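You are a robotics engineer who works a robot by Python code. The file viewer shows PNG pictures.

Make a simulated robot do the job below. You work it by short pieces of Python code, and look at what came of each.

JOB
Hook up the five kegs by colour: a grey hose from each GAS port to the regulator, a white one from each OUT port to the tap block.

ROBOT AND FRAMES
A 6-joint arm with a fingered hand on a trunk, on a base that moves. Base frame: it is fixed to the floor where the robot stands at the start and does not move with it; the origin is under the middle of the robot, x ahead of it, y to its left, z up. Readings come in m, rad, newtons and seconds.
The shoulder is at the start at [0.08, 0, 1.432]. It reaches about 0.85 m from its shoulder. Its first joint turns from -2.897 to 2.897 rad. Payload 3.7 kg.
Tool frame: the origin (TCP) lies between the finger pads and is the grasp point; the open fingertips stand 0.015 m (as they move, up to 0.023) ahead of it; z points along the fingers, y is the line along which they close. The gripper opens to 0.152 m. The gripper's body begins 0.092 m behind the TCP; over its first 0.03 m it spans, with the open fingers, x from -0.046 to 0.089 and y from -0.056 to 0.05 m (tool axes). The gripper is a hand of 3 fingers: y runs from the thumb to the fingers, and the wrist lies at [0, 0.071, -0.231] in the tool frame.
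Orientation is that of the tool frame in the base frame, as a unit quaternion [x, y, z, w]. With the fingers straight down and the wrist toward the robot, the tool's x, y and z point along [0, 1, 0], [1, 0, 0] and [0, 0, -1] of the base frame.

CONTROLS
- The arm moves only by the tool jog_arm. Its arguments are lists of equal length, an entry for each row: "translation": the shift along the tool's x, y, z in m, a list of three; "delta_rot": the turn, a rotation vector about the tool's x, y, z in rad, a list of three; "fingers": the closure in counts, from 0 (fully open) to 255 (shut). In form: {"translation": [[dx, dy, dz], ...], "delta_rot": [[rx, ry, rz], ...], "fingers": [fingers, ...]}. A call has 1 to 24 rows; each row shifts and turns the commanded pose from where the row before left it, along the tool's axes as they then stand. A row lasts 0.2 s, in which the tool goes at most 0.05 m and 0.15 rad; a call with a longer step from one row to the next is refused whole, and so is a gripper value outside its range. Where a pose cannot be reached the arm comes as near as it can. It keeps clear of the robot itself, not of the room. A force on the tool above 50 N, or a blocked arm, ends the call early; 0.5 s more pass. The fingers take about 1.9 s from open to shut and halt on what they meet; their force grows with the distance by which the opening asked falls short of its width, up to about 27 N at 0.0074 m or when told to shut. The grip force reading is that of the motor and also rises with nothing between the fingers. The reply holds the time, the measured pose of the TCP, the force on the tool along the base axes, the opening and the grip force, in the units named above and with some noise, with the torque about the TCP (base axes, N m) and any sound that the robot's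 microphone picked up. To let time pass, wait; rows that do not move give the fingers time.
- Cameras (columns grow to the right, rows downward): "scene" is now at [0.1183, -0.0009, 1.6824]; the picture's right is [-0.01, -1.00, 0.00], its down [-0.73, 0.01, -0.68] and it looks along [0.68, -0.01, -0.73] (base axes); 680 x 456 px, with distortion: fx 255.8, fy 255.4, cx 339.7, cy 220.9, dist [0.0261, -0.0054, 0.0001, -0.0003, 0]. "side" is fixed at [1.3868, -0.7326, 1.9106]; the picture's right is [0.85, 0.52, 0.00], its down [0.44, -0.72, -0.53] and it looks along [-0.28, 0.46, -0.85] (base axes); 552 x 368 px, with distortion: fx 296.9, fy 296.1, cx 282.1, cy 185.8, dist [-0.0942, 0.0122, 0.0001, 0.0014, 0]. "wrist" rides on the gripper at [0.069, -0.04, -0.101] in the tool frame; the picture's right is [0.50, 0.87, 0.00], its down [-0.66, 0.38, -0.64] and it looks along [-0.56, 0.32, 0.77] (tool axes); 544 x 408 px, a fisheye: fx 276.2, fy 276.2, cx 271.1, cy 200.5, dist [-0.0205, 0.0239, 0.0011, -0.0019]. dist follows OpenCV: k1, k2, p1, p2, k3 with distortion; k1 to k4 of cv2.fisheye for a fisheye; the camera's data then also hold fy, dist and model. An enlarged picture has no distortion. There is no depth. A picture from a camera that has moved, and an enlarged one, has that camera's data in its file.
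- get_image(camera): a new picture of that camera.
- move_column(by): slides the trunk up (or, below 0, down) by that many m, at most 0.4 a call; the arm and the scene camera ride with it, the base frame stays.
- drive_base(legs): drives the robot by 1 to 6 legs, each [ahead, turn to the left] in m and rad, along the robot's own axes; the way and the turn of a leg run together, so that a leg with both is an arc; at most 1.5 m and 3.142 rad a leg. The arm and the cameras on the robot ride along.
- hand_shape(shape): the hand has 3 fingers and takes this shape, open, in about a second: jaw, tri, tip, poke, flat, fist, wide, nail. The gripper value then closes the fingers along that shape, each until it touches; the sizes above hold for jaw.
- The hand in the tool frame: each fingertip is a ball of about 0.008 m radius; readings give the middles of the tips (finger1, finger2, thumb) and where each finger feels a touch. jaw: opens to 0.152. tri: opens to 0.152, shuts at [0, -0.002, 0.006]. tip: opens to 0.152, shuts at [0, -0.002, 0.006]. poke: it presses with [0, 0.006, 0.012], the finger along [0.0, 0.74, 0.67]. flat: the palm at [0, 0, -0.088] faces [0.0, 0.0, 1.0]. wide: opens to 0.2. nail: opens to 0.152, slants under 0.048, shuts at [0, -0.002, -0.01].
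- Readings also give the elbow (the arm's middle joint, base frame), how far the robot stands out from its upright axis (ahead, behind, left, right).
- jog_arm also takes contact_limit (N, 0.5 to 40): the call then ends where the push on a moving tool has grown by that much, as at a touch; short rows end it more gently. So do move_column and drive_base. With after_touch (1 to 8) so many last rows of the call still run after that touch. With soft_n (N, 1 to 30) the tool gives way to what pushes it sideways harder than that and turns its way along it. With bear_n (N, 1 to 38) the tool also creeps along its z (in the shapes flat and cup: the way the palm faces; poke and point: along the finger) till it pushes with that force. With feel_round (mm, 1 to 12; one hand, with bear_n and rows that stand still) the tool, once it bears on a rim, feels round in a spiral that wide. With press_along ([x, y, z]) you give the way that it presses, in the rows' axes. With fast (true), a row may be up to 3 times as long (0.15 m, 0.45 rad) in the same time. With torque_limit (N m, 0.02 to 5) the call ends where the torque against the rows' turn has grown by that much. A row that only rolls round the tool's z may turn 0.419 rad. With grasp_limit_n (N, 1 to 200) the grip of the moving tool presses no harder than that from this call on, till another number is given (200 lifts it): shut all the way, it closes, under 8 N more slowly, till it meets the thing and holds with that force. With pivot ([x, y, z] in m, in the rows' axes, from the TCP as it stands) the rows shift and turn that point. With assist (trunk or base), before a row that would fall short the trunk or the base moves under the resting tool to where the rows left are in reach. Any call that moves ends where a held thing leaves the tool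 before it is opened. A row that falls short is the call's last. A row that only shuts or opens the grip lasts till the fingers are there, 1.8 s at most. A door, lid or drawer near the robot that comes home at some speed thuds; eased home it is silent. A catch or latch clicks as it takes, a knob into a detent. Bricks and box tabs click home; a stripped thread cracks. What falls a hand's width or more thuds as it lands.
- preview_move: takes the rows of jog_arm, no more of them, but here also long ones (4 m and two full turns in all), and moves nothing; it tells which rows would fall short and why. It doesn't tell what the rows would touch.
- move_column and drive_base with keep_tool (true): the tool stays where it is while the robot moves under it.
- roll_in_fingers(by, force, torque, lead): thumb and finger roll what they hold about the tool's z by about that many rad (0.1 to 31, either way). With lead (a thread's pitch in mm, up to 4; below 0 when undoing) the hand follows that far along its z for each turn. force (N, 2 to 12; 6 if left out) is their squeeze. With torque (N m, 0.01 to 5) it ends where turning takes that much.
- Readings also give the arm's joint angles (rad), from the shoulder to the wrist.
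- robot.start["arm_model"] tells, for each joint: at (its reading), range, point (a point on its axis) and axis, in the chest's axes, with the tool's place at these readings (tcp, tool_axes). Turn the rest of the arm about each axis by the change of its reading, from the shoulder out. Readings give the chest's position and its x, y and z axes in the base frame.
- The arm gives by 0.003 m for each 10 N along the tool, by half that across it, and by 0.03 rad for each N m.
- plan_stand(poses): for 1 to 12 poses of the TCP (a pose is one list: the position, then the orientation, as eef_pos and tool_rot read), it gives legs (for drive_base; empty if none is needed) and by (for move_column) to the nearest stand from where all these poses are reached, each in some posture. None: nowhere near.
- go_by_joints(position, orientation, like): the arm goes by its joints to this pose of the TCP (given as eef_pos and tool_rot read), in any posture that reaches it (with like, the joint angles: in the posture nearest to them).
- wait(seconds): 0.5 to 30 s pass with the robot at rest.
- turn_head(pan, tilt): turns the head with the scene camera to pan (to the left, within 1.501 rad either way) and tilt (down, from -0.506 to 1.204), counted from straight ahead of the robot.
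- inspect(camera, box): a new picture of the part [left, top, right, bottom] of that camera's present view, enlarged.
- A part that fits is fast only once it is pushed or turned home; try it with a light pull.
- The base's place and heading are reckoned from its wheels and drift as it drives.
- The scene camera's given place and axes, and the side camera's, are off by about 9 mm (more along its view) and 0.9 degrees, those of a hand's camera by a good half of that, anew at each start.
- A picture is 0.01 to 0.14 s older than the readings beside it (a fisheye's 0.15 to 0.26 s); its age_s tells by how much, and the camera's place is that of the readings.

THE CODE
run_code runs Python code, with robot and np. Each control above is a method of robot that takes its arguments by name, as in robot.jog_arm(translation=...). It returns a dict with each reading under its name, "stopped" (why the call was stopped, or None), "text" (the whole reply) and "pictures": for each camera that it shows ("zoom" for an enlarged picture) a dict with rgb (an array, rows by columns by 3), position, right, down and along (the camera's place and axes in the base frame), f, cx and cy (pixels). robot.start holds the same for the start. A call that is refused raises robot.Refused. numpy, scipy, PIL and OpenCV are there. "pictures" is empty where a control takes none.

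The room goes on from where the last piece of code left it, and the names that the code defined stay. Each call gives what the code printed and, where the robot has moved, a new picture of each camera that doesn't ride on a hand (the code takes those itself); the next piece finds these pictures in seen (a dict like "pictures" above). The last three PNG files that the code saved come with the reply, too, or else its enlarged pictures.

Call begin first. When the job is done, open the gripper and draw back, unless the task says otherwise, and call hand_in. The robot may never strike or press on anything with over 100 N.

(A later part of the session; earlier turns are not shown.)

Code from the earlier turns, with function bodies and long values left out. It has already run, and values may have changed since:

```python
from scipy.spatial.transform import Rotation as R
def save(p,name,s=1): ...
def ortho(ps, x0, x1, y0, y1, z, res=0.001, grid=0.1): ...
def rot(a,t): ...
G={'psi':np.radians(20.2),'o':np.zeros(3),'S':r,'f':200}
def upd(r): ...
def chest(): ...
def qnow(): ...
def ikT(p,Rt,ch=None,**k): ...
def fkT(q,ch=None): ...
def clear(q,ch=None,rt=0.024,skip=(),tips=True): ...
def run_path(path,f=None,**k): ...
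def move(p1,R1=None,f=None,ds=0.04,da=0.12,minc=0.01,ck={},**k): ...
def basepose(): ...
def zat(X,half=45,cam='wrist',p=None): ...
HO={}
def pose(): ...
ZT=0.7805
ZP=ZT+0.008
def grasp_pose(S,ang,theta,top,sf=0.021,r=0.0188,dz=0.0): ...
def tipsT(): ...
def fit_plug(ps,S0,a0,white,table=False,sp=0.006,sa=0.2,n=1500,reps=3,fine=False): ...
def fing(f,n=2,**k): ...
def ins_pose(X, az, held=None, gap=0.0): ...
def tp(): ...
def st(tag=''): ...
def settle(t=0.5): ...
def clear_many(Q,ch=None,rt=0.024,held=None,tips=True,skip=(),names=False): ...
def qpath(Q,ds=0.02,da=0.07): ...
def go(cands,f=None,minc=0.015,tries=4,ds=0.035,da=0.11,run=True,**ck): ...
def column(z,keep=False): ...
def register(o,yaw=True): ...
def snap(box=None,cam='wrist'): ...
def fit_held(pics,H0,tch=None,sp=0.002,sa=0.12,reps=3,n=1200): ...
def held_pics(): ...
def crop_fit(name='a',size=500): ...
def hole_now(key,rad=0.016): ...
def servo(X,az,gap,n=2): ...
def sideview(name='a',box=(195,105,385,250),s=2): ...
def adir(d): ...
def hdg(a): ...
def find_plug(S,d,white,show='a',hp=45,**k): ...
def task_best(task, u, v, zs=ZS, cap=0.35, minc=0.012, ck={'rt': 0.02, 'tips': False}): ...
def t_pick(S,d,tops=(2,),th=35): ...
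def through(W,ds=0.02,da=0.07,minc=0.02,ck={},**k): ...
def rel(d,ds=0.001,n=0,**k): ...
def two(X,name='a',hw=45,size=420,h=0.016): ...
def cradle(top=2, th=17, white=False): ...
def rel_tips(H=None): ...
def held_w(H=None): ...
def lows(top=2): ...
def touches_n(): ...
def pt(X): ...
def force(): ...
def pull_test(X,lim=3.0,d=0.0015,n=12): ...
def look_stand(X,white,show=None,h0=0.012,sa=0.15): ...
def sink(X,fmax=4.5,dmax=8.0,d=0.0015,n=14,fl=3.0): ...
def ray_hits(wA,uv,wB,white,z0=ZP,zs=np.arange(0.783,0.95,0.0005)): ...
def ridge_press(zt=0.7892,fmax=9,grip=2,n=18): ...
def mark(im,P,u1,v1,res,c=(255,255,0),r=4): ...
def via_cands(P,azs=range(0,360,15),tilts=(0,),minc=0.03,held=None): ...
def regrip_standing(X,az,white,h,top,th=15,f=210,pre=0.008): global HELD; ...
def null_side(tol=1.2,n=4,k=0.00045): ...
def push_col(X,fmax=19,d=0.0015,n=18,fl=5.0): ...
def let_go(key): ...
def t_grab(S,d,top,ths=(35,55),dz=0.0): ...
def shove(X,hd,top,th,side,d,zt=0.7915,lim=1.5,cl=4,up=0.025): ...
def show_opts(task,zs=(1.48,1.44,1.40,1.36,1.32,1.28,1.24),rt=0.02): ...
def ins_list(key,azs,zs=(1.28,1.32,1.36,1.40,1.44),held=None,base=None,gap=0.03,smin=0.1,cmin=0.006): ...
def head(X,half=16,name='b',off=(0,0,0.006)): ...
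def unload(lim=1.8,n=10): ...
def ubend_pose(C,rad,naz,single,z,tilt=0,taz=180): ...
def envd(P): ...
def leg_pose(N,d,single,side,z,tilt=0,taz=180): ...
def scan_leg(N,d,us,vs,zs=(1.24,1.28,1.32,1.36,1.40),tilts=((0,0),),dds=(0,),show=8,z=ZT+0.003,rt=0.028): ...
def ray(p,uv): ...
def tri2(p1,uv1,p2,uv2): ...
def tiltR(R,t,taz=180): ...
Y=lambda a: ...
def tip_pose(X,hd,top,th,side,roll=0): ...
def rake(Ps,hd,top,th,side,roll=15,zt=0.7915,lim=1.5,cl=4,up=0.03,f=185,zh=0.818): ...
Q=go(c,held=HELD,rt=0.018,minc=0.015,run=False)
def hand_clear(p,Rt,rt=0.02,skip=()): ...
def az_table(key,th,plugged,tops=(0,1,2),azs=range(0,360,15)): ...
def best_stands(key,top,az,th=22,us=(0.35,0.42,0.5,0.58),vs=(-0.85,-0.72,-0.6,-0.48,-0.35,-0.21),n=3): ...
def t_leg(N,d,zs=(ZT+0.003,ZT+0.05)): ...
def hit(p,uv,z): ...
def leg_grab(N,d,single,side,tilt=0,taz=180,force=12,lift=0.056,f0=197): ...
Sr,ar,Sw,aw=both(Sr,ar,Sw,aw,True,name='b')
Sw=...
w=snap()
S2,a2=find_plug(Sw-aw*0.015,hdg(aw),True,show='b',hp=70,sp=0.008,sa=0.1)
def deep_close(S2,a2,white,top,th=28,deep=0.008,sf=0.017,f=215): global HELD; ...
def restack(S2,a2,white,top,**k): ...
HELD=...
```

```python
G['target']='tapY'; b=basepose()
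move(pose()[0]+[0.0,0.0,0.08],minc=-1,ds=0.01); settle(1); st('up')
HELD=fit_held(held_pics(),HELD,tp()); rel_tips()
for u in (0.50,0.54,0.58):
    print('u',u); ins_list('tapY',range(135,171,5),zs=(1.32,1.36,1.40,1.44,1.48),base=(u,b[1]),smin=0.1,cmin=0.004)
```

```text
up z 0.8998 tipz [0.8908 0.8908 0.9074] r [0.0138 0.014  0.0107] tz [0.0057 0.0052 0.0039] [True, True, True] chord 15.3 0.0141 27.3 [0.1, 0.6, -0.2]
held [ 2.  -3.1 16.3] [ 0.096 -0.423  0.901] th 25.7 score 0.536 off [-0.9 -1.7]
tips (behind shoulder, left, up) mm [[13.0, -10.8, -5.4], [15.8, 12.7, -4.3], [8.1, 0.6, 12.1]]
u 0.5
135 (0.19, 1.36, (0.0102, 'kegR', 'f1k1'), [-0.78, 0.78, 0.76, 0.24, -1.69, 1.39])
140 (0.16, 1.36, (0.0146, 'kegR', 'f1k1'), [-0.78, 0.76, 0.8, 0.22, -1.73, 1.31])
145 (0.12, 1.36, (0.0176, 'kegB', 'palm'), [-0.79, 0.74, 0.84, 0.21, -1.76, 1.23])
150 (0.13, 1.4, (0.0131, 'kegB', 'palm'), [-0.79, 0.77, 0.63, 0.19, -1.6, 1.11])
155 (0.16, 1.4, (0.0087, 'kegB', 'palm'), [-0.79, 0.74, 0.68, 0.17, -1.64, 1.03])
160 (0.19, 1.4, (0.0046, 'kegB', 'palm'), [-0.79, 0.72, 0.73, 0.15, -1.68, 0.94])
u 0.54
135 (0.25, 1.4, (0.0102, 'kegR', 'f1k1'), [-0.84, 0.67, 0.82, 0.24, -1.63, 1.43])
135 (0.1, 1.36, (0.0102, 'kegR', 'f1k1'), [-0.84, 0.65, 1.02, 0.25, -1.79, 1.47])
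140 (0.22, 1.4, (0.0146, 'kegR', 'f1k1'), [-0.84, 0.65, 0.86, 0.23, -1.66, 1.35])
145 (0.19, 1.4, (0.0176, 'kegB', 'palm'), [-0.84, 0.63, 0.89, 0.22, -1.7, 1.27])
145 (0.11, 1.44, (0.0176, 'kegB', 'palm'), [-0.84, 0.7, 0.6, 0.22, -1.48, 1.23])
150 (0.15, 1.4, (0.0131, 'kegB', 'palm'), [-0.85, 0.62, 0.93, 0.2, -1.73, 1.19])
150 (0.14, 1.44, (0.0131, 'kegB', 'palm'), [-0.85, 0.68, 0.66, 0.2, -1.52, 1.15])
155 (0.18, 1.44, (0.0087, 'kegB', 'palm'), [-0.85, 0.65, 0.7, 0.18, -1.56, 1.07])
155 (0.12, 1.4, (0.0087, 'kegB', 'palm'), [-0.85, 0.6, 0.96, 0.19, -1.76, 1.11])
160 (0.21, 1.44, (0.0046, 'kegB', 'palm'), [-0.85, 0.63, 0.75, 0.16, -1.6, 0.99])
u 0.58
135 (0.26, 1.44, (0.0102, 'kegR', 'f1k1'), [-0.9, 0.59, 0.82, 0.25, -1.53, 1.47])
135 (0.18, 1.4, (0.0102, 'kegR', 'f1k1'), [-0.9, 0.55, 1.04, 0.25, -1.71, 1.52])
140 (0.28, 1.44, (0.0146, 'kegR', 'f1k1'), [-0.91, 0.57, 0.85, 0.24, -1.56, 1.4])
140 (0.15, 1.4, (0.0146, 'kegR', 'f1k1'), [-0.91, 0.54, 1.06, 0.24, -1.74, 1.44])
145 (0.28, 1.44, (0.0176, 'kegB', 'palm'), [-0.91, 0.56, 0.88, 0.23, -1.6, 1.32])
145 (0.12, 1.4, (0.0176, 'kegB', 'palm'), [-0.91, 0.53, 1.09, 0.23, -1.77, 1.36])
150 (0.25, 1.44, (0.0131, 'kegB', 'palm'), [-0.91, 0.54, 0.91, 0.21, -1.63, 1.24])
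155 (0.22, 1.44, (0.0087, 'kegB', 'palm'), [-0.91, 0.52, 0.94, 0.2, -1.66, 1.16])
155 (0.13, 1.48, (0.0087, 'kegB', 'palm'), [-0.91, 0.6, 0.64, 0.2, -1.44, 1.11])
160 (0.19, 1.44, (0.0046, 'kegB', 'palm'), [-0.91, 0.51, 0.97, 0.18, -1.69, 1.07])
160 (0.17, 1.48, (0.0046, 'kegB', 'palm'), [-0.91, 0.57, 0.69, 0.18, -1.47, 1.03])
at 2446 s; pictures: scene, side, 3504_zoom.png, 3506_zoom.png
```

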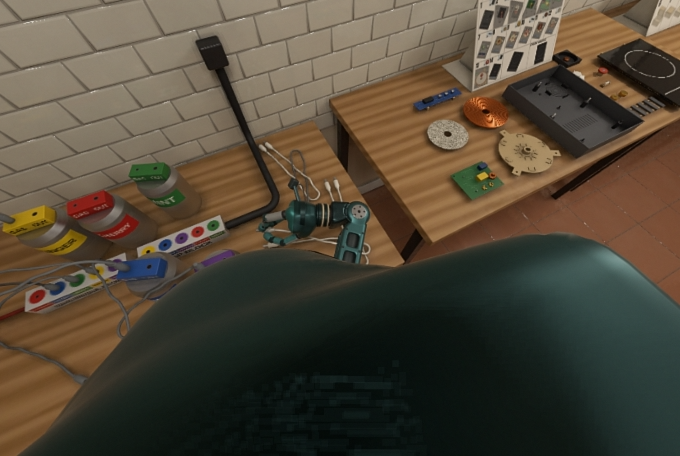

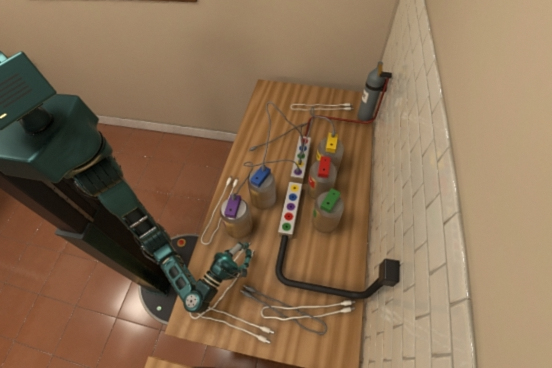

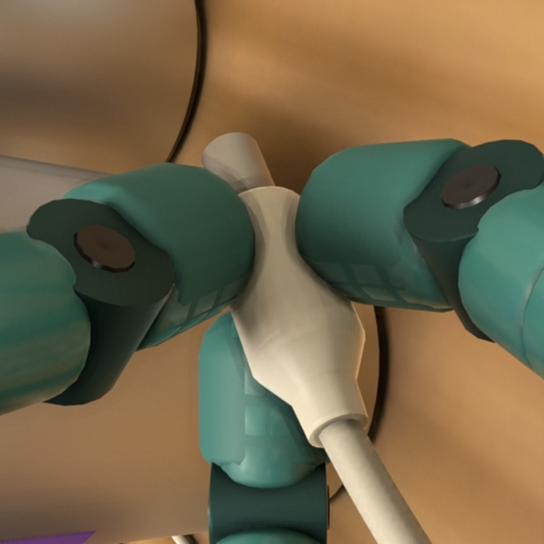

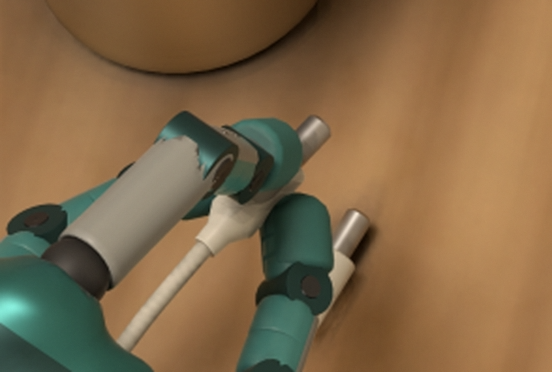

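```python
column(1.44,keep=False); print(pose()[0].round(3))
p,Rt=ins_pose([0.82,-0.86,0.96],np.radians(105)); c=[q for q in ikT(p,Rt) if q[4]<0]; print(c)
G['canopy']=True
Q=go(c,held=HELD,rt=0.018,minc=0.015,run=False); print([fkT(q)[0].round(2).tolist() for q in Q[::50]])
G['canopy']=False
```

```text
[ 0.843 -0.838  1.04 ]
[]
Traceback (most recent call last):
  File "code320", line 4, in <module>
    Q=go(c,held=HELD,rt=0.018,minc=0.015,run=False); print([fkT(q)[0].round(2).tolist() for q in Q[::50]])
  File "code48", line 10, in go
    raise Exception('no way %s'%info)
Exception: no way []
at 2449 s; pictures: scene, side
```

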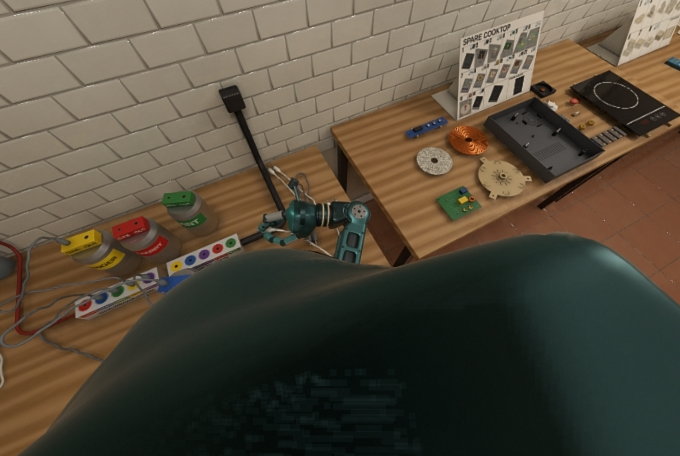

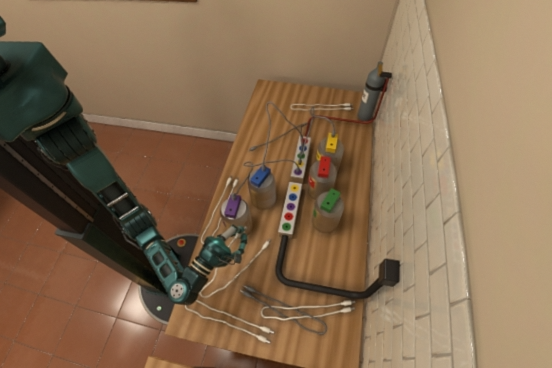

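```python
r=upd(robot.drive_base(legs=[[0.165,0.0]])); print(r['stopped'],basepose().round(3),pose()[0].round(3)); st()
column(1.46)
az=144
p,Rt=ins_pose(HO['tapY'],np.radians(az),gap=0.035); c=[q for q in ikT(p,Rt) if q[4]<0]; print(c,qnow().round(2))
Q=go(c,held=HELD,rt=0.018,minc=0.008,run=False,iters=16); print(clear_many(Q[::2],held=HELD,rt=0.018,names=True))
for q in Q[::40]:
    p_,R_,_=fkT(q); print(p_.round(3),(R_@HELD['a']).round(2),clear(q,rt=0.018),q.round(2))
```

```text
None [ 0.575 -0.844  0.026] [ 1.01  -0.835  1.04 ]
 z 1.0398 tipz [1.0307 1.0318 1.0474] r [0.0138 0.013  0.0107] tz [0.0057 0.0049 0.0039] [True, True, True] chord 15.3 0.0142 27.0 [0.3, 0.2, -0.8]
[array([-0.87716966,  0.53925253,  0.97233535,  0.22851454, -1.66595485,
        1.34389322])] [ 0.71  0.1   1.53  1.81 -1.82  1.7 ]
(-0.1076, 'cB', 'palm', 199)
[ 1.012 -0.834  1.06 ] [ 0.49  0.87 -0.05] (0.1207, 'cP', 'f2tip') [ 0.71  0.1   1.53  1.81 -1.82  1.7 ]
[ 1.018 -0.805  1.04 ] [ 0.4   0.9  -0.17] (0.0928, 'cP', 'ttip') [ 0.59  0.13  1.53  1.69 -1.81  1.7 ]
[ 1.022 -0.779  1.022] [ 0.3   0.91 -0.28] (0.07, 'cP', 'ttip') [ 0.48  0.16  1.51  1.57 -1.8   1.72]
[ 1.026 -0.756  1.008] [ 0.19  0.9  -0.39] (0.0544, 'cP', 'ttip') [ 0.37  0.21  1.49  1.46 -1.8   1.73]
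[ 1.029 -0.736  0.995] [ 0.09  0.86 -0.5 ] (0.0435, 'cP', 'f2tip') [ 0.26  0.26  1.45  1.34 -1.82  1.74]
[ 1.033 -0.715  0.983] [-0.02  0.8  -0.6 ] (0.034, 'cP', 'f2tip') [ 0.14  0.32  1.4   1.22 -1.83  1.74]
[ 1.033 -0.687  0.969] [-0.12  0.7  -0.7 ] (0.0233, 'cP', 'f2k2') [-0.    0.38  1.33  1.08 -1.84  1.72]
[ 1.029 -0.652  0.95 ] [-0.19  0.56 -0.81] (0.0061, 'kegG', 'f1k1') [-0.17  0.44  1.25  0.91 -1.83  1.67]
[ 1.016 -0.61   0.928] [-0.22  0.37 -0.9 ] (-0.0132, 'cB', 'tk1') [-0.38  0.48  1.16  0.7  -1.79  1.58]
[ 0.996 -0.562  0.908] [-0.16  0.16 -0.97] (-0.0642, 'cB', 'palm') [-0.62  0.51  1.07  0.47 -1.73  1.47]
at 2455 s; pictures: scene, side
```

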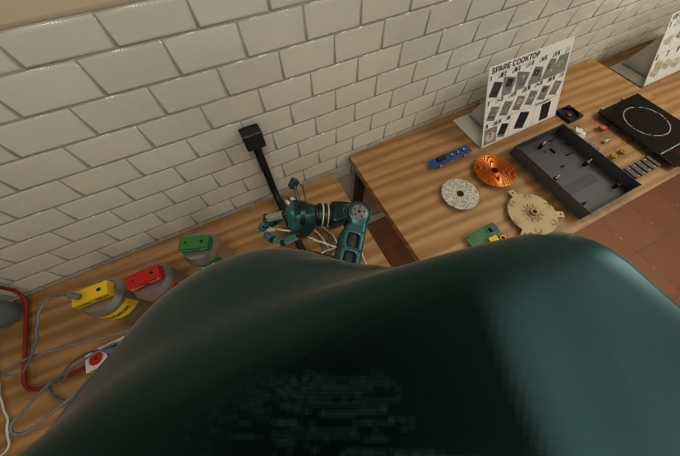

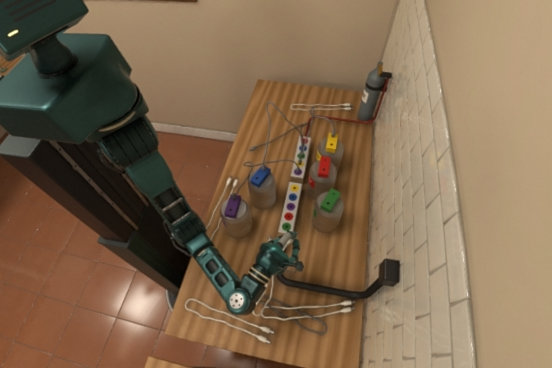

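```python
G['canopy']=False
Q=go(c,held=HELD,rt=0.018,minc=0.008,run=False,iters=18); print(clear_many(Q[::2],held=HELD,rt=0.018,names=True))
for q in list(Q[::40])+[Q[-1]]:
    p_,R_,_=fkT(q); print(p_.round(3),(R_@HELD['a']).round(2),clear(q,rt=0.018),q.round(2))
sideview('a',(195,150,385,340),1)
```

```text
(0.0212, 'kegR', 'f1k1', 199)
[ 1.012 -0.834  1.06 ] [ 0.49  0.87 -0.05] (0.1499, 'kegP', 'upper') [ 0.71  0.1   1.53  1.81 -1.82  1.7 ]
[ 1.005 -0.773  1.028] [ 0.3   0.92 -0.25] (0.1374, 'kegG', 'ttip') [ 0.49  0.11  1.58  1.61 -1.82  1.7 ]
[ 0.993 -0.721  1.006] [ 0.11  0.9  -0.41] (0.0997, 'kegG', 'f1tip') [ 0.28  0.13  1.61  1.44 -1.83  1.69]
[ 0.981 -0.673  0.995] [-0.06  0.85 -0.53] (0.0747, 'kegG', 'f1k2') [ 0.07  0.17  1.62  1.31 -1.86  1.67]
[ 0.969 -0.624  0.993] [-0.21  0.77 -0.61] (0.0621, 'kegG', 'f1k1') [-0.13  0.23  1.59  1.22 -1.9   1.64]
[ 0.955 -0.575  0.996] [-0.32  0.67 -0.67] (0.0638, 'kegB', 'f2tip') [-0.32  0.31  1.53  1.14 -1.93  1.6 ]
[ 0.941 -0.531  0.993] [-0.4   0.57 -0.72] (0.0468, 'kegB', 'ttip') [-0.48  0.39  1.44  1.06 -1.95  1.55]
[ 0.931 -0.499  0.98 ] [-0.4   0.46 -0.79] (0.0459, 'kegB', 'f2tip') [-0.61  0.46  1.33  0.93 -1.93  1.49]
[ 0.93  -0.486  0.954] [-0.34  0.32 -0.88] (0.0434, 'kegB', 'f2tip') [-0.72  0.5   1.22  0.74 -1.87  1.44]
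[ 0.944 -0.492  0.921] [-0.2   0.17 -0.97] (0.0426, 'kegB', 'f2k2') [-0.8   0.53  1.09  0.5  -1.78  1.39]
[ 0.968 -0.509  0.897] [-0.  0. -1.] (0.0207, 'kegR', 'f1k1') [-0.88  0.54  0.97  0.23 -1.67  1.34]
at 2459 s; pictures: a.png
```

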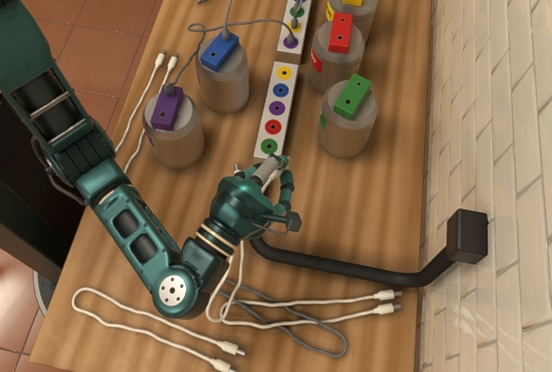

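```python
Q=go(c,held=HELD,rt=0.018,minc=0.008,run=False,iters=18,want=0.027); print(clear_many(Q[::2],held=HELD,rt=0.018,names=True),[fkT(q)[0].round(2).tolist() for q in Q[::50]])
r=run_path(qpath(Q[:220],0.018,0.06)); st('half')
if not r['stopped']: r=run_path(qpath(Q[219:],0.01,0.04),contact_limit=4)
settle(); st('port'); X=HO['tapY']
h=hole_now('tapY'); H=fit_held(held_pics(),HELD,tp()); rel_tips(H); crop_fit('b'); sideview('a',(195,130,385,320),2)
```

```text
(0.0211, 'kegR', 'f1k1', 199) [[1.01, -0.83, 1.06], [1.01, -0.79, 1.03], [1.0, -0.74, 1.0], [0.99, -0.68, 0.98], [0.97, -0.62, 0.97], [0.95, -0.56, 0.97], [0.94, -0.52, 0.95], [0.95, -0.5, 0.92]]
half z 0.9712 tipz [0.9633 0.9658 0.9711] r [0.0141 0.013  0.0107] tz [0.0044 0.0049 0.0039] [True, True, True] chord 14.2 0.0143 27.0 [0.4, -0.1, -0.7]
port z 0.8948 tipz [0.8925 0.8945 0.8868] r [0.0141 0.0149 0.0107] tz [0.0044 0.0055 0.0039] [True, True, True] chord 14.4 0.0142 26.9 [0.0, -0.6, -0.3]
hole tapY [2.  0.1] r 5.17
held [ 1.7 -1.1 16.2] [ 0.08  -0.236  0.968] th 14.4 score 0.453 off [-1.8 -1. ]
tips (behind shoulder, left, up) mm [[12.5, -11.6, -5.1], [13.7, 13.4, -5.9], [9.8, 0.6, 12.3]]
at 2475 s; pictures: scene, side, b.png, a.png
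```

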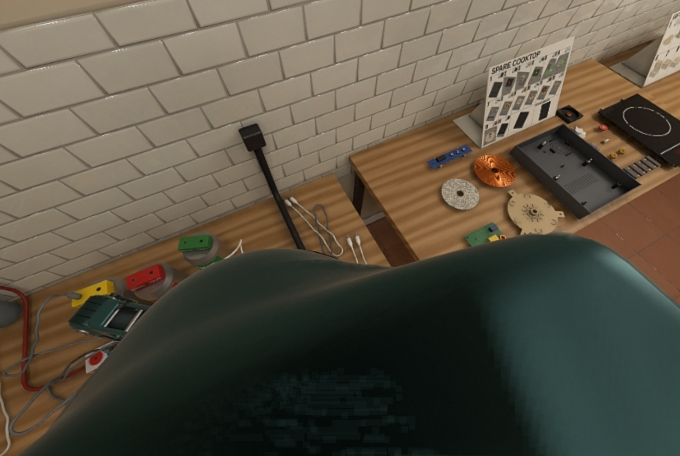

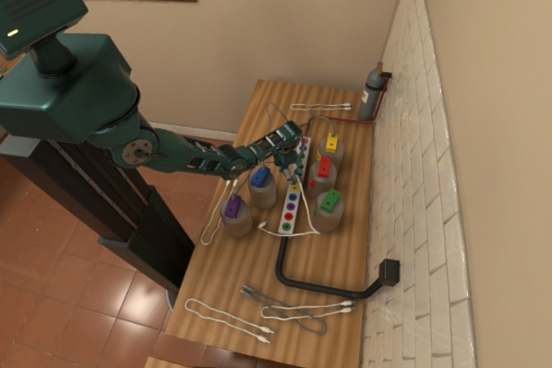

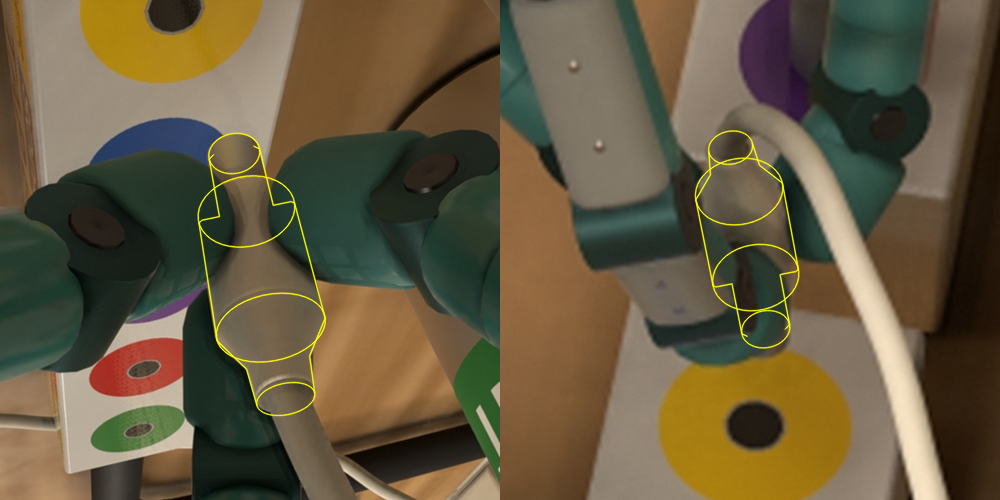

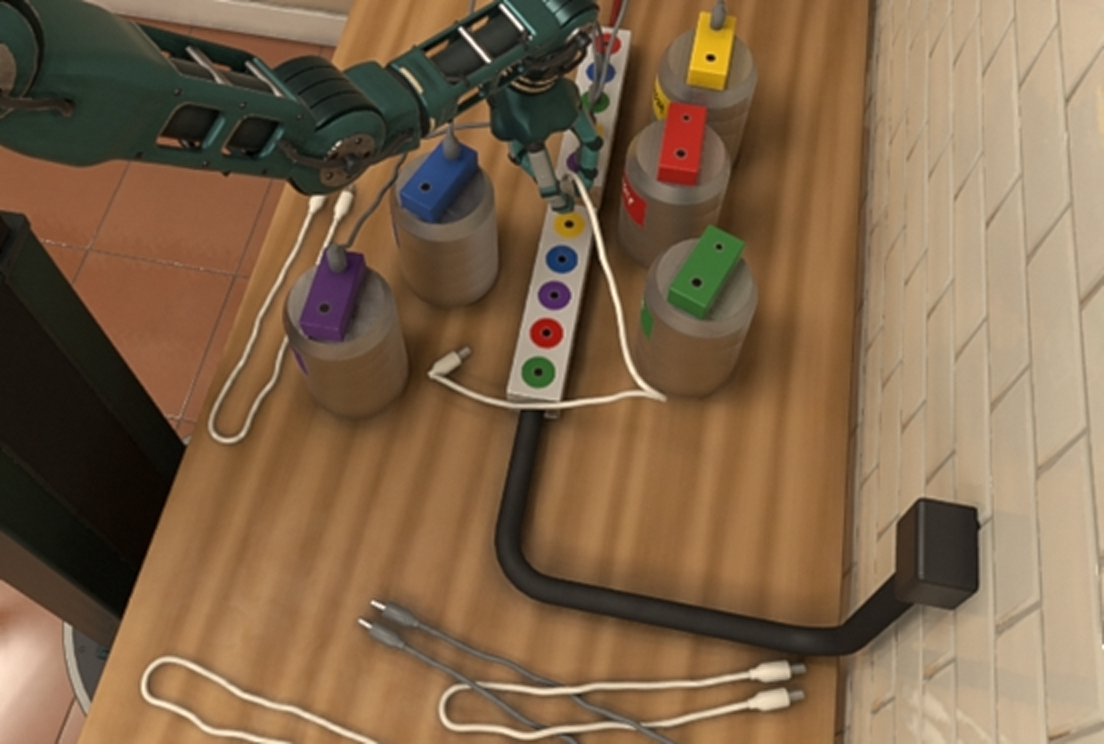

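```python
HELD=H; register({'tapY':h},yaw=False); print(chest()[0][2])
ins_list('tapY',range(135,181,5),zs=(1.42,1.44,1.46,1.48),smin=0.0,cmin=0.002,gap=0.012)
```

```text
registered 1 shift [2.  0.1] yaw 0.0 res 0.0
1.4587
135 (0.25, 1.42, (0.005, 'kegR', 'f1k1'), [-0.77, 0.59, 0.91, 0.42, -1.71, 1.29])
135 (0.24, 1.44, (0.005, 'kegR', 'f1k1'), [-0.77, 0.61, 0.79, 0.41, -1.62, 1.25])
140 (0.23, 1.44, (0.009, 'kegR', 'f1k1'), [-0.77, 0.61, 0.78, 0.39, -1.65, 1.18])
140 (0.22, 1.42, (0.009, 'kegR', 'f1k1'), [-0.77, 0.59, 0.91, 0.4, -1.74, 1.22])
145 (0.23, 1.44, (0.0134, 'kegR', 'f1k1'), [-0.78, 0.61, 0.78, 0.37, -1.68, 1.1])
145 (0.18, 1.42, (0.0134, 'kegR', 'f1k1'), [-0.78, 0.59, 0.91, 0.38, -1.77, 1.14])
150 (0.23, 1.44, (0.018, 'kegR', 'f1k1'), [-0.78, 0.61, 0.78, 0.35, -1.71, 1.02])
150 (0.15, 1.42, (0.018, 'kegR', 'f1k1'), [-0.78, 0.59, 0.91, 0.35, -1.8, 1.06])
155 (0.21, 1.44, (0.0175, 'kegB', 'tb'), [-0.78, 0.61, 0.78, 0.32, -1.74, 0.95])
155 (0.13, 1.42, (0.0175, 'kegB', 'tb'), [-0.78, 0.59, 0.91, 0.33, -1.83, 0.98])
160 (0.19, 1.44, (0.0131, 'kegB', 'tb'), [-0.79, 0.61, 0.79, 0.29, -1.76, 0.87])
160 (0.12, 1.46, (0.0131, 'kegB', 'tb'), [-0.79, 0.66, 0.61, 0.29, -1.64, 0.83])
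165 (0.16, 1.44, (0.0092, 'kegB', 'tb'), [-0.79, 0.61, 0.79, 0.26, -1.79, 0.79])
165 (0.12, 1.46, (0.0092, 'kegB', 'tb'), [-0.79, 0.66, 0.62, 0.26, -1.67, 0.75])
170 (0.14, 1.44, (0.0058, 'kegB', 'tb'), [-0.8, 0.61, 0.8, 0.23, -1.81, 0.71])
170 (0.12, 1.46, (0.0058, 'kegB', 'tb'), [-0.8, 0.65, 0.63, 0.23, -1.69, 0.68])
175 (0.13, 1.46, (0.003, 'kegB', 'tb'), [-0.8, 0.65, 0.64, 0.19, -1.71, 0.6])
175 (0.12, 1.44, (0.003, 'kegB', 'tb'), [-0.8, 0.6, 0.8, 0.2, -1.83, 0.62])
at 2475 s; pictures: none, as the robot has not moved
```

```python
az=150
print(servo(X,az,0.024,n=1)); upd(robot.move_column(by=-0.014)); settle()
HELD=fit_held(held_pics(),HELD,tp(),sa=0.08); rel_tips(); h=hole_now('tapY'); print(pt(X))
print(servo(X,az,0.003)); print(pt(X)); st('3mm'); print(qnow().round(2))
two(X,'a')
```

```text
(array([ 0.0008,  0.0005, -0.0005]), 0.0012)
held [ 1.4 -1.1 16.8] [ 0.1   -0.253  0.962] th 15.8 score 0.368 off [-0.7  0.5]
tips (behind shoulder, left, up) mm [[12.9, -12.2, -4.8], [14.6, 12.8, -5.4], [10.1, 0.0, 12.6]]
hole tapY [-0.8 -0.8] r 5.11
[-1.  -1.5 10.5]
(array([-0.0011,  0.0009,  0.0011]), 0.0013)
[ 1.1 -0.9  1.9]
3mm z 0.8639 tipz [0.8601 0.8618 0.8574] r [0.0141 0.0149 0.0107] tz [0.0044 0.0055 0.0039] [True, True, True] chord 14.2 0.0147 27.6 [0.1, -0.6, -0.2]
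[-0.79  0.64  0.71  0.31 -1.68  0.99]
at 2482 s; pictures: scene, side, a.png
```

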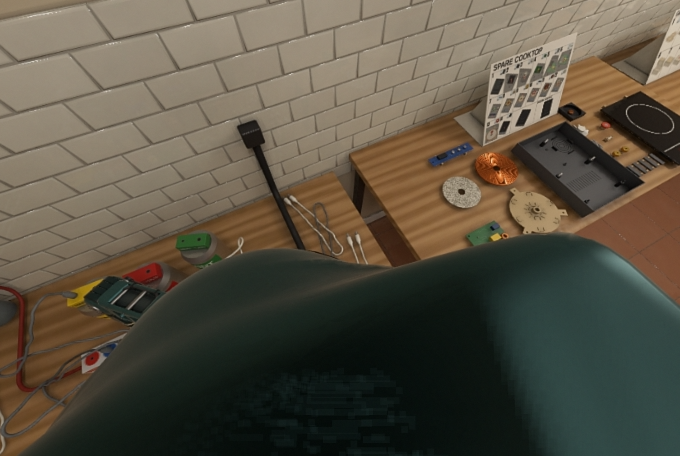

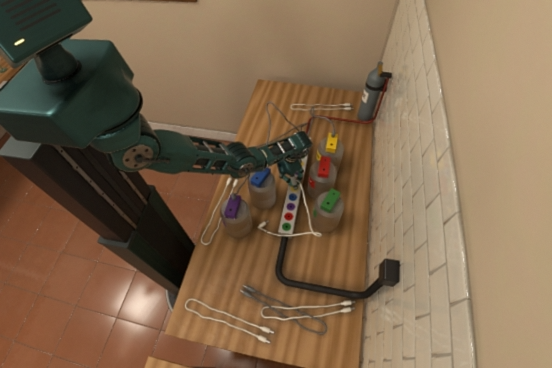

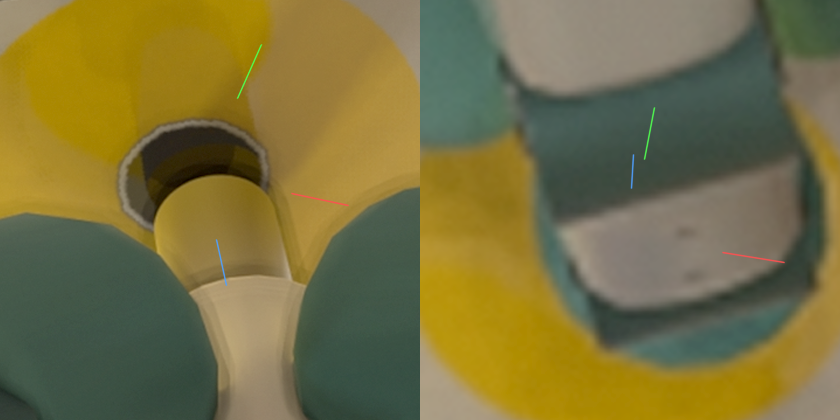

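```python
rel([-0.0017,0.0005,0],0.003,n=2); print(pt(X))
z,F=sink(X,fmax=4.5,dmax=8.0); st('sunk'); two(X,'a')
```

```text
[-1.3 -0.7  2.1]
[(1.3, -0.6, 0.6), (-0.3, -0.2, 0.2), (-1.8, 0.6, 0.3), (-2.9, 0.1, 1.3), (-3.2, 1.9, 2.3), (-5.5, 4.0, 1.4), (-5.7, 5.0, 1.7)]
sunk z 0.8563 tipz [0.8526 0.8543 0.8498] r [0.0141 0.0149 0.0107] tz [0.0044 0.0055 0.0039] [True, True, True] chord 14.4 0.0145 26.7 [0.3, 0.4, 4.2]
at 2492 s; pictures: scene, side, a.png
```

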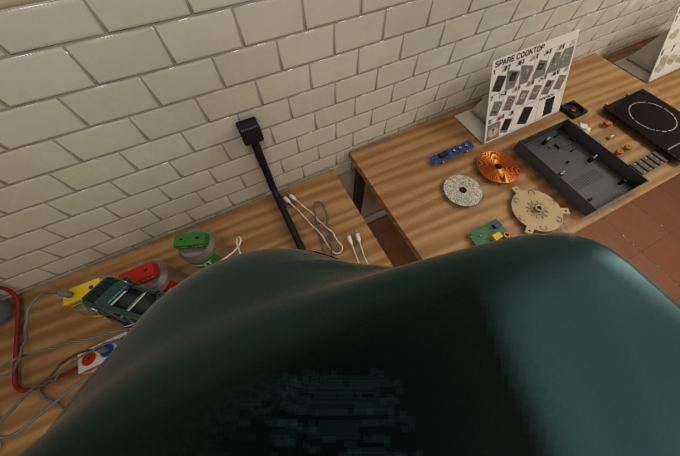

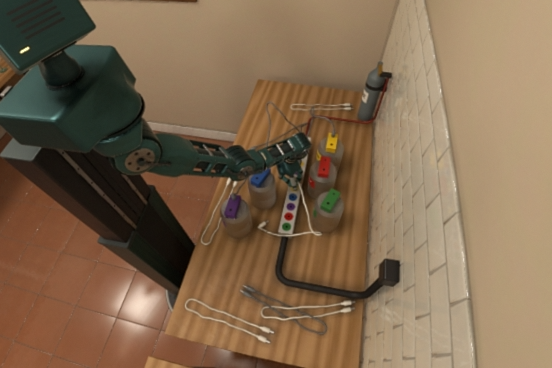

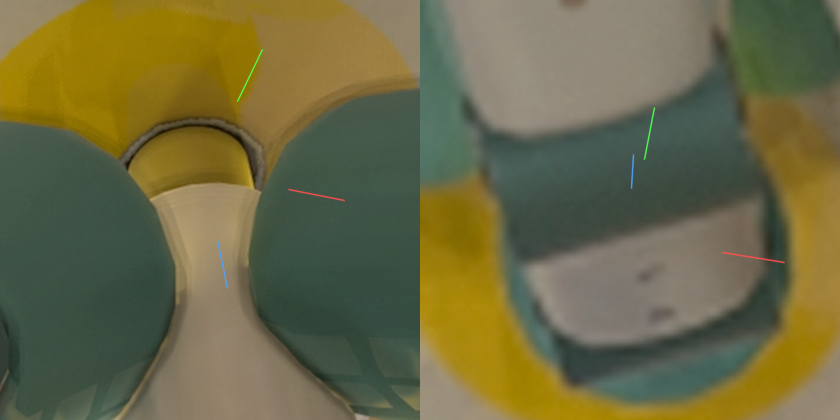

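```python
sn=push_col(X); st('pushed'); print(sn); sideview('a',(235,130,345,230),2)
```

```text
['heard: snap']
[(-8.1, 2.9, 1.4), (-9.0, 3.0, 0.9), (-9.0, 7.1, 0.4), (-10.2, 8.9, 1.0), (-11.1, 10.8, 0.5), (-11.5, 12.4, 0.6), (-12.2, 13.5, 0.6), (-13.9, 15.2, 0.9), (-16.0, 12.6, 0.3, 'SNAP')]
pushed z 0.846 tipz [0.8421 0.8444 0.8395] r [0.0138 0.0141 0.0107] tz [0.0047 0.0048 0.0039] [True, True, True] chord 13.5 0.0151 26.7 [0.6, -1.6, 12.4]
True
at 2505 s; pictures: scene, side, a.png
```

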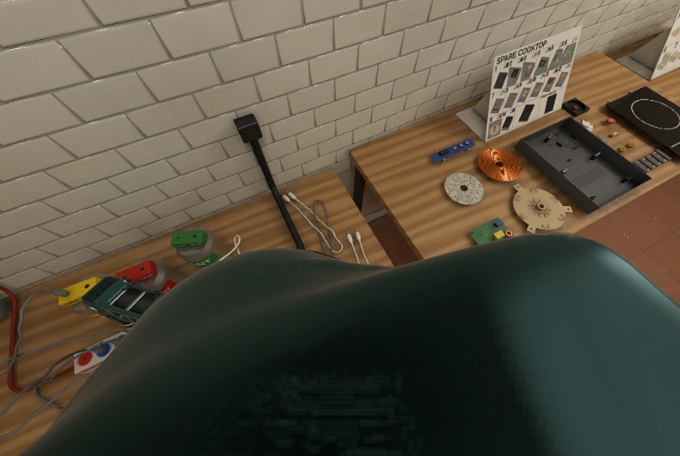

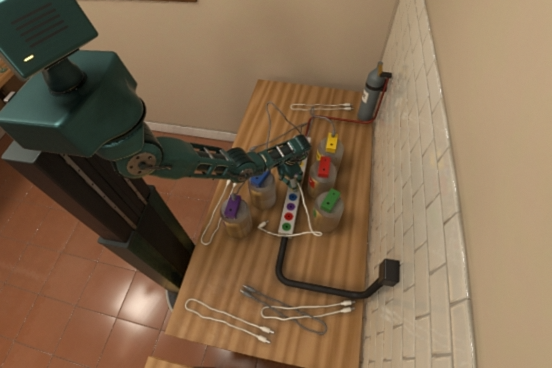

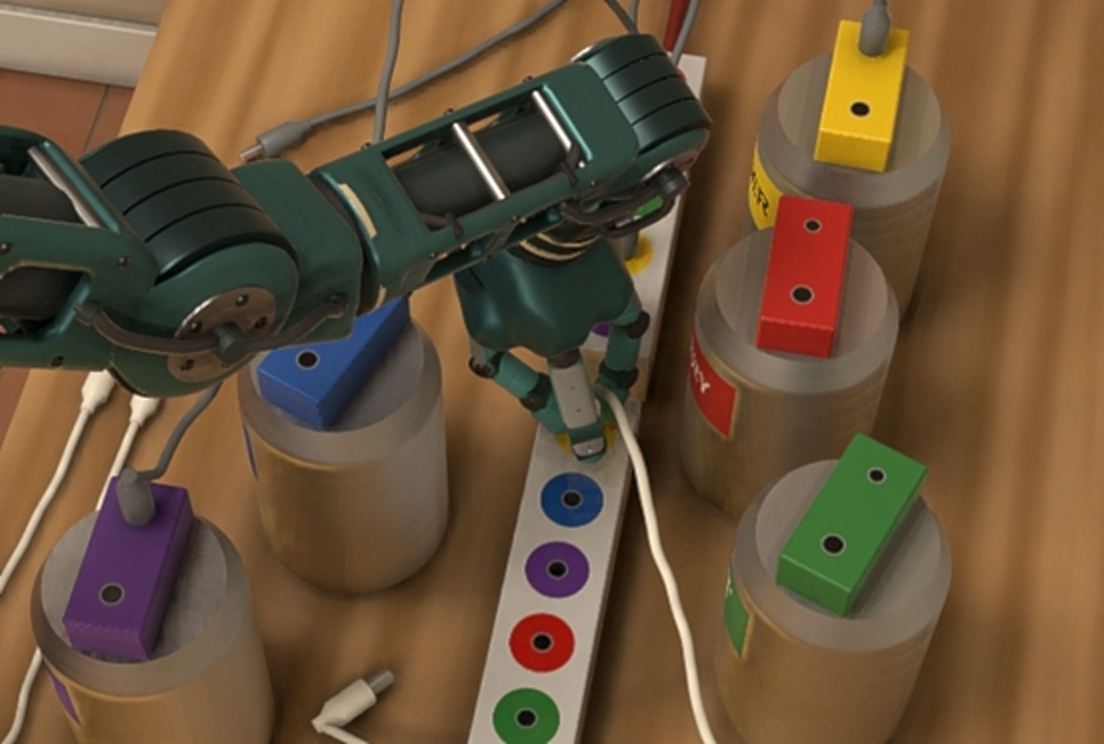

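```python
pull_test(X,3); let_go('tapY')
r=upd(robot.move_column(by=float(min(0.05,G['S']['trunk travel left (down, up)'][1])),contact_limit=3)); st('up'); print(r['stopped'],qnow().round(2),clear(qnow(),rt=0.025))
sideview('a',(215,130,365,280),2); save(snap(),'b')
```

```text
pull [(-15.7, 10.1), (-15.7, 7.5), (-16.2, 3.9), (-15.4, 1.4), (-14.8, -2.6), (-13.8, -7.4)]
214 z 0.8517 tipz [0.8482 0.8519 0.8436] r [0.0173 0.0173 0.0162] tz [0.0041 0.0036 0.0042] [False, True, False] chord None 0.0248 0.1 [0.4, 0.2, 0.2]
off z 0.8885 tipz [0.8835 0.8881 0.8769] r [0.0242 0.0245 0.0244] tz [0.0062 0.0059 0.0057] [False, False, False] chord None 0.033 0.1 [0.6, 1.1, -0.1]
up z 0.9386 tipz [0.9336 0.9383 0.927 ] r [0.0242 0.0245 0.0244] tz [0.0062 0.0059 0.0057] [False, False, False] chord None 0.033 0.1 [-0.9, 0.2, 0.4]
None [-0.8   0.59  0.99  0.33 -1.89  1.06] (0.031, 'kegB', 'tk1')
at 2524 s; pictures: scene, side, a.png, b.png
```

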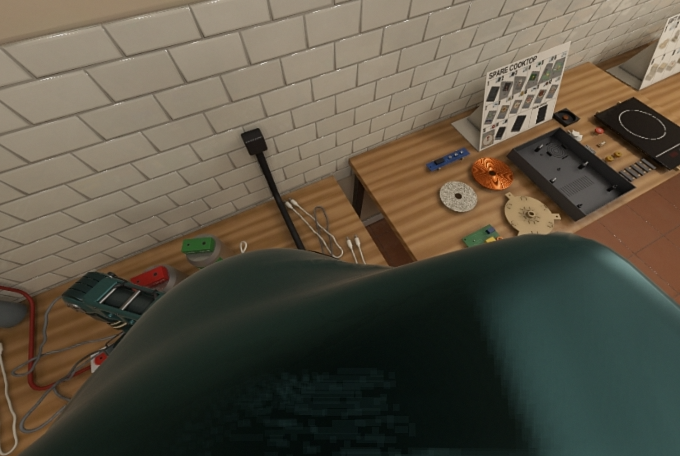

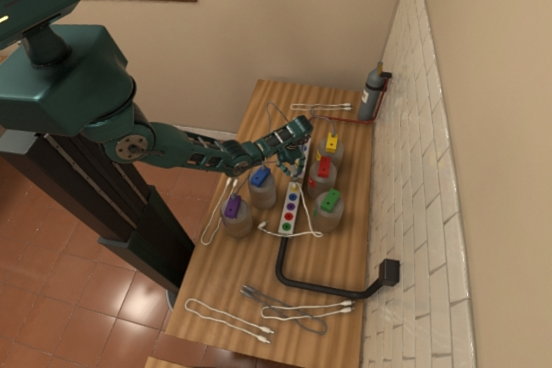

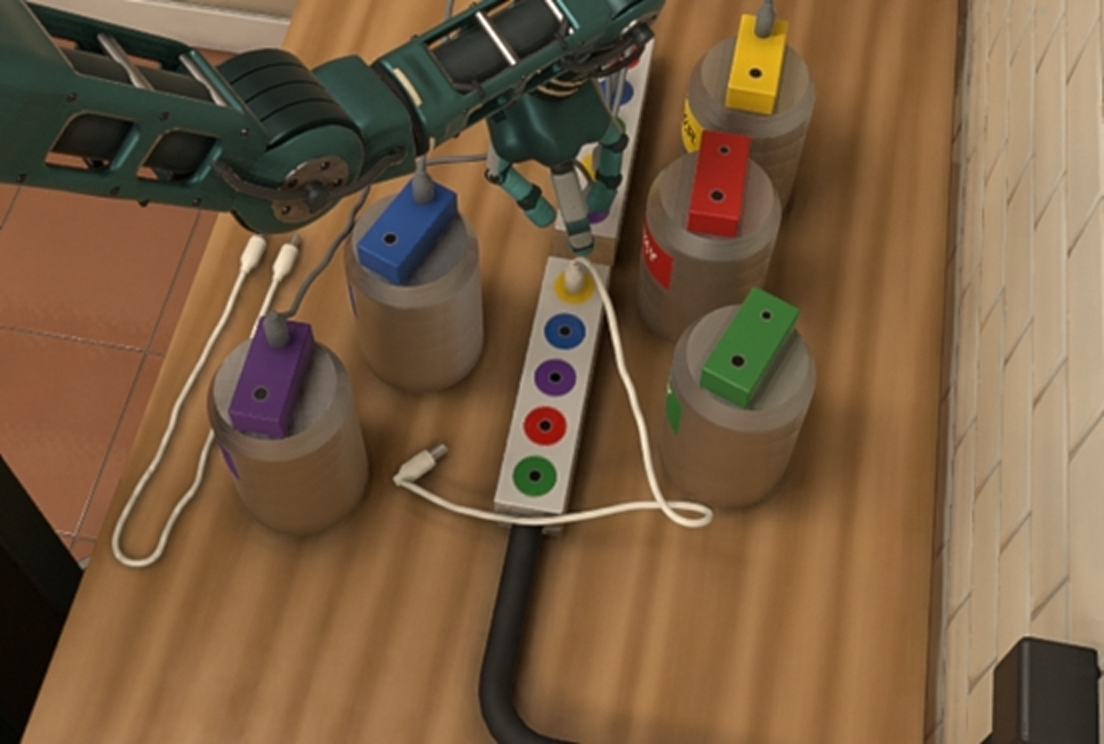

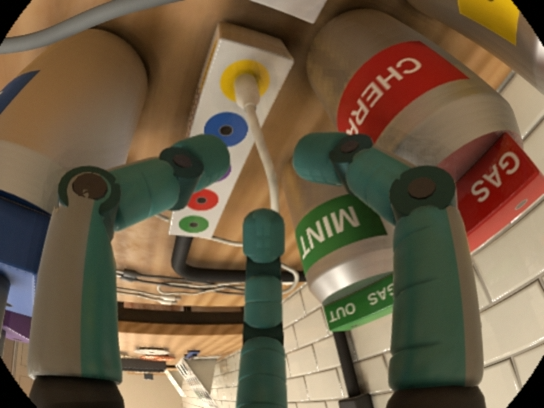

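```python
look_stand(X,True,show='b',h0=0.001,sa=0.05)
tiles=[snap([240,200,330,260],'side')]; save(ortho(tiles,0.78,1.12,-0.82,-0.58,ZP,0.0004,0.05),'a')
z=zat([0.87,-0.675,ZP],20,'side'); Sw,aw,s_=fit_plug([z],np.array([0.882,-0.665,ZP]),adir(40),True,table=True,sp=0.01,sa=0.3); print(Sw.round(4),hdg(aw),s_)
b=basepose(); r1=scan_leg(Sw-aw*0.013,hdg(aw),[round(b[0],3),0.50,0.45],[round(b[1],3)],zs=(1.32,1.40,1.48),dds=(-15,0,15),show=8,rt=0.022)
```

```text
standing: lean [-0.5 -0.2] shoulder height mm 1.7 score 0.579
[ 0.8769 -0.6752  0.7895] 49.401350728418635 0.726
(0.21, 2, 1, -15, 0, 0, np.float64(0.573), np.float64(-0.844), 1.48, 0.4, (-0.0037, 'kegP', 'palm'), [-0.37, 0.02, 1.19, 0.68, -1.44, 1.16])
(-0.07, 2, 1, 0, 0, 0, np.float64(0.573), np.float64(-0.844), 1.48, 0.27, (-0.0136, 'kegB', 'cam'), [-0.39, 0.08, 1.12, 0.61, -1.56, 0.98])
(-0.09, 1, 1, 15, 0, 0, 0.45, np.float64(-0.844), 1.48, 0.12, (-0.0083, 'kegP', 'wrist'), [-0.4, 0.12, 1.06, 0.27, -0.51, 2.75])
(-0.2, 2, -1, 15, 0, 0, 0.5, np.float64(-0.844), 1.48, 0.46, (-0.0198, 'kegP', 'f1k1'), [-0.71, 0.08, 1.11, -0.76, -1.02, -1.63])
(-0.2, 0, -1, 15, 0, 0, np.float64(0.573), np.float64(-0.844), 1.48, 0.6, (-0.0198, 'kegP', 'f2k1'), [-0.39, -0.09, 1.31, 0.75, -1.11, 1.57])
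(-0.21, 1, 1, 0, 0, 0, np.float64(0.573), np.float64(-0.844), 1.48, 0.3, (-0.0204, 'plugPg', 'wrist'), [-0.73, -0.19, 1.41, -0.45, -0.6, -2.46])
(-0.33, 2, -1, -15, 0, 0, np.float64(0.573), np.float64(-0.844), 1.48, 0.36, (-0.0251, 'kegP', 'f1k1'), [-0.9, 0.04, 1.17, -0.67, -1.47, -1.11])
(-0.33, 0, -1, -15, 0, 0, np.float64(0.573), np.float64(-0.844), 1.48, 0.47, (-0.0251, 'kegP', 'f2k1'), [-0.48, -0.18, 1.39, 0.62, -0.72, 2.13])
at 2524 s; pictures: b.png, a.png
```

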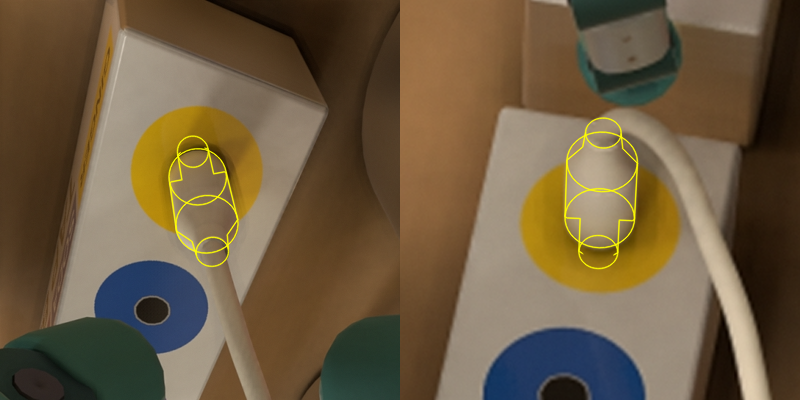

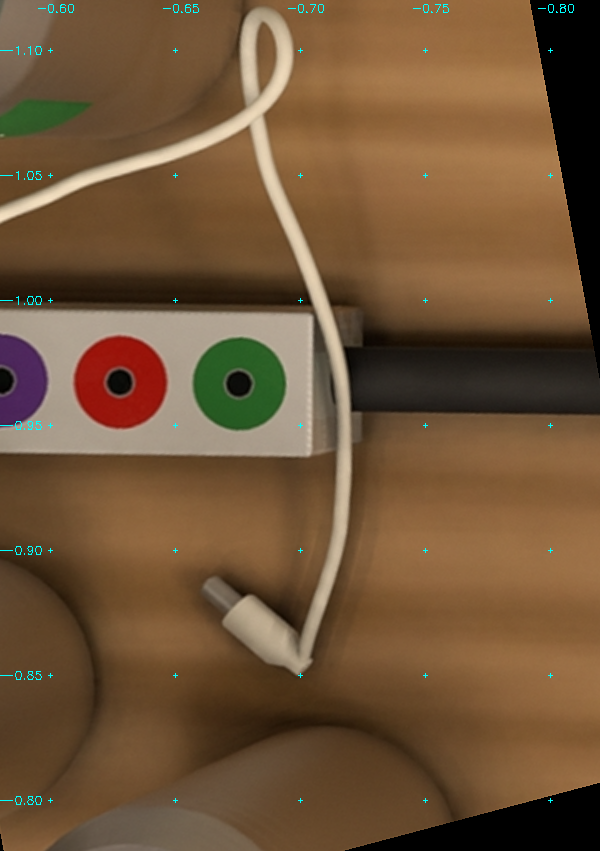

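```python
for N in ([0.885,-0.713],[0.90,-0.717]):
    print(N); r1=scan_leg(N,168,[round(b[0],3),0.50,0.45],[round(b[1],3)],zs=(1.32,1.40,1.48),dds=(-25,-12,0,12,25),show=6,rt=0.022,z=ZT+0.008)
for u in (0.40,0.45,0.5):
  for S_,d in (([0.76,-0.86],200),([0.78,-0.88],215),([0.80,-0.92],230),([0.82,-0.90],215)):
    r=task_best(t_pick(S_,d,(0,)),u,b[1],minc=0.008,zs=np.arange(1.2,1.481,0.02)); print(u,S_,d,r[0],r[2],r[4],None if r[3] is None else r[3][0].round(2))
```

```text
[0.885, -0.713]
(0.43, 2, -1, 12, 0, 0, np.float64(0.573), np.float64(-0.844), 1.48, 0.62, (0.0053, 'kegP', 'f2k1'), [-0.25, -0.09, 1.33, 0.75, -1.16, 1.54])
(0.31, 2, -1, 25, 0, 0, np.float64(0.573), np.float64(-0.844), 1.48, 0.54, (0.0004, 'blocks', 'f1k1'), [-0.24, -0.05, 1.28, 0.73, -1.31, 1.36])
(0.18, 2, -1, 0, 0, 0, np.float64(0.573), np.float64(-0.844), 1.48, 0.65, (-0.0049, 'kegP', 'f2k1'), [-0.27, -0.13, 1.38, 0.74, -1.01, 1.72])
(0.15, 1, 1, -12, 0, 0, np.float64(0.573), np.float64(-0.844), 1.48, 0.31, (-0.006, 'blocks', 'f1k1'), [-0.27, 0.04, 1.18, 0.65, -1.52, 1.08])
(0.15, 1, 1, -25, 0, 0, np.float64(0.573), np.float64(-0.844), 1.48, 0.44, (-0.006, 'blocks', 'f1k1'), [-0.25, -0.0, 1.24, 0.7, -1.41, 1.24])
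(0.15, 0, 1, -12, 0, 0, np.float64(0.573), np.float64(-0.844), 1.48, 0.43, (-0.006, 'blocks', 'tk1'), [-0.66, -0.19, 1.43, -0.56, -0.69, -2.25])
[0.9, -0.717]
(0.56, 2, -1, 0, 0, 0, np.float64(0.573), np.float64(-0.844), 1.48, 0.62, (0.0104, 'kegP', 'f2k1'), [-0.24, -0.1, 1.34, 0.74, -1.04, 1.69])
(0.5, 2, -1, 12, 0, 0, np.float64(0.573), np.float64(-0.844), 1.48, 0.59, (0.008, 'black', 'f1m'), [-0.22, -0.05, 1.29, 0.75, -1.18, 1.51])
(0.39, 2, -1, -12, 0, 0, np.float64(0.573), np.float64(-0.844), 1.48, 0.63, (0.0037, 'kegP', 'f2k1'), [-0.27, -0.13, 1.37, 0.7, -0.88, 1.9])
(0.37, 1, -1, -12, 0, 0, np.float64(0.573), np.float64(-0.844), 1.48, 0.47, (0.0027, 'plugPg', 'fore'), [-0.73, 0.01, 1.22, -0.71, -1.38, -1.28])
(0.35, 2, -1, 25, 0, 0, np.float64(0.573), np.float64(-0.844), 1.48, 0.52, (0.0022, 'blocks', 'f1m'), [-0.21, -0.0, 1.24, 0.72, -1.33, 1.34])
(0.35, 1, -1, 25, 0, 0, np.float64(0.573), np.float64(-0.844), 1.48, 0.64, (0.002, 'plugPg', 'wrist'), [-0.68, -0.12, 1.36, -0.72, -0.94, -1.82])
0.4 [0.76, -0.86] 200 -0.21 1.36 -0.002 [-0.24  0.62  0.52 -0.65 -1.62 -2.37]
0.4 [0.78, -0.88] 215 -0.59 1.36 -0.018 [-0.29  0.53  0.68 -0.73 -1.55 -2.58]
0.4 [0.8, -0.92] 230 -0.41 1.4000000000000001 -0.009 [-0.27  0.52  0.54 -0.84 -1.26 -2.64]
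0.4 [0.82, -0.9] 215 -0.41 1.32 -0.011 [-0.22  0.62  0.68 -0.75 -1.58 -2.68]
0.45 [0.76, -0.86] 200 0.02 1.4000000000000001 0.003 [-0.27  0.46  0.64 -0.63 -1.61 -2.33]
0.45 [0.78, -0.88] 215 0.06 1.4200000000000002 0.009 [-0.32  0.49  0.49 -0.73 -1.4  -2.39]
0.45 [0.8, -0.92] 230 -0.24 1.4400000000000002 -0.003 [-0.31  0.41  0.54 -0.85 -1.22 -2.54]
0.45 [0.82, -0.9] 215 0.16 1.3800000000000001 0.01 [-0.25  0.51  0.64 -0.75 -1.48 -2.56]
0.5 [0.76, -0.86] 200 0.16 1.4400000000000002 0.01 [-0.31  0.36  0.63 -0.61 -1.54 -2.24]
0.5 [0.78, -0.88] 215 0.11 1.4400000000000002 0.004 [-0.37  0.3   0.73 -0.71 -1.46 -2.4 ]
0.5 [0.8, -0.92] 230 -0.12 1.4600000000000002 -0.003 [-0.35  0.25  0.72 -0.83 -1.26 -2.52]
0.5 [0.82, -0.9] 215 0.24 1.4000000000000001 0.008 [-0.28  0.33  0.87 -0.74 -1.54 -2.57]
at 2524 s; pictures: none, as the robot has not moved
```

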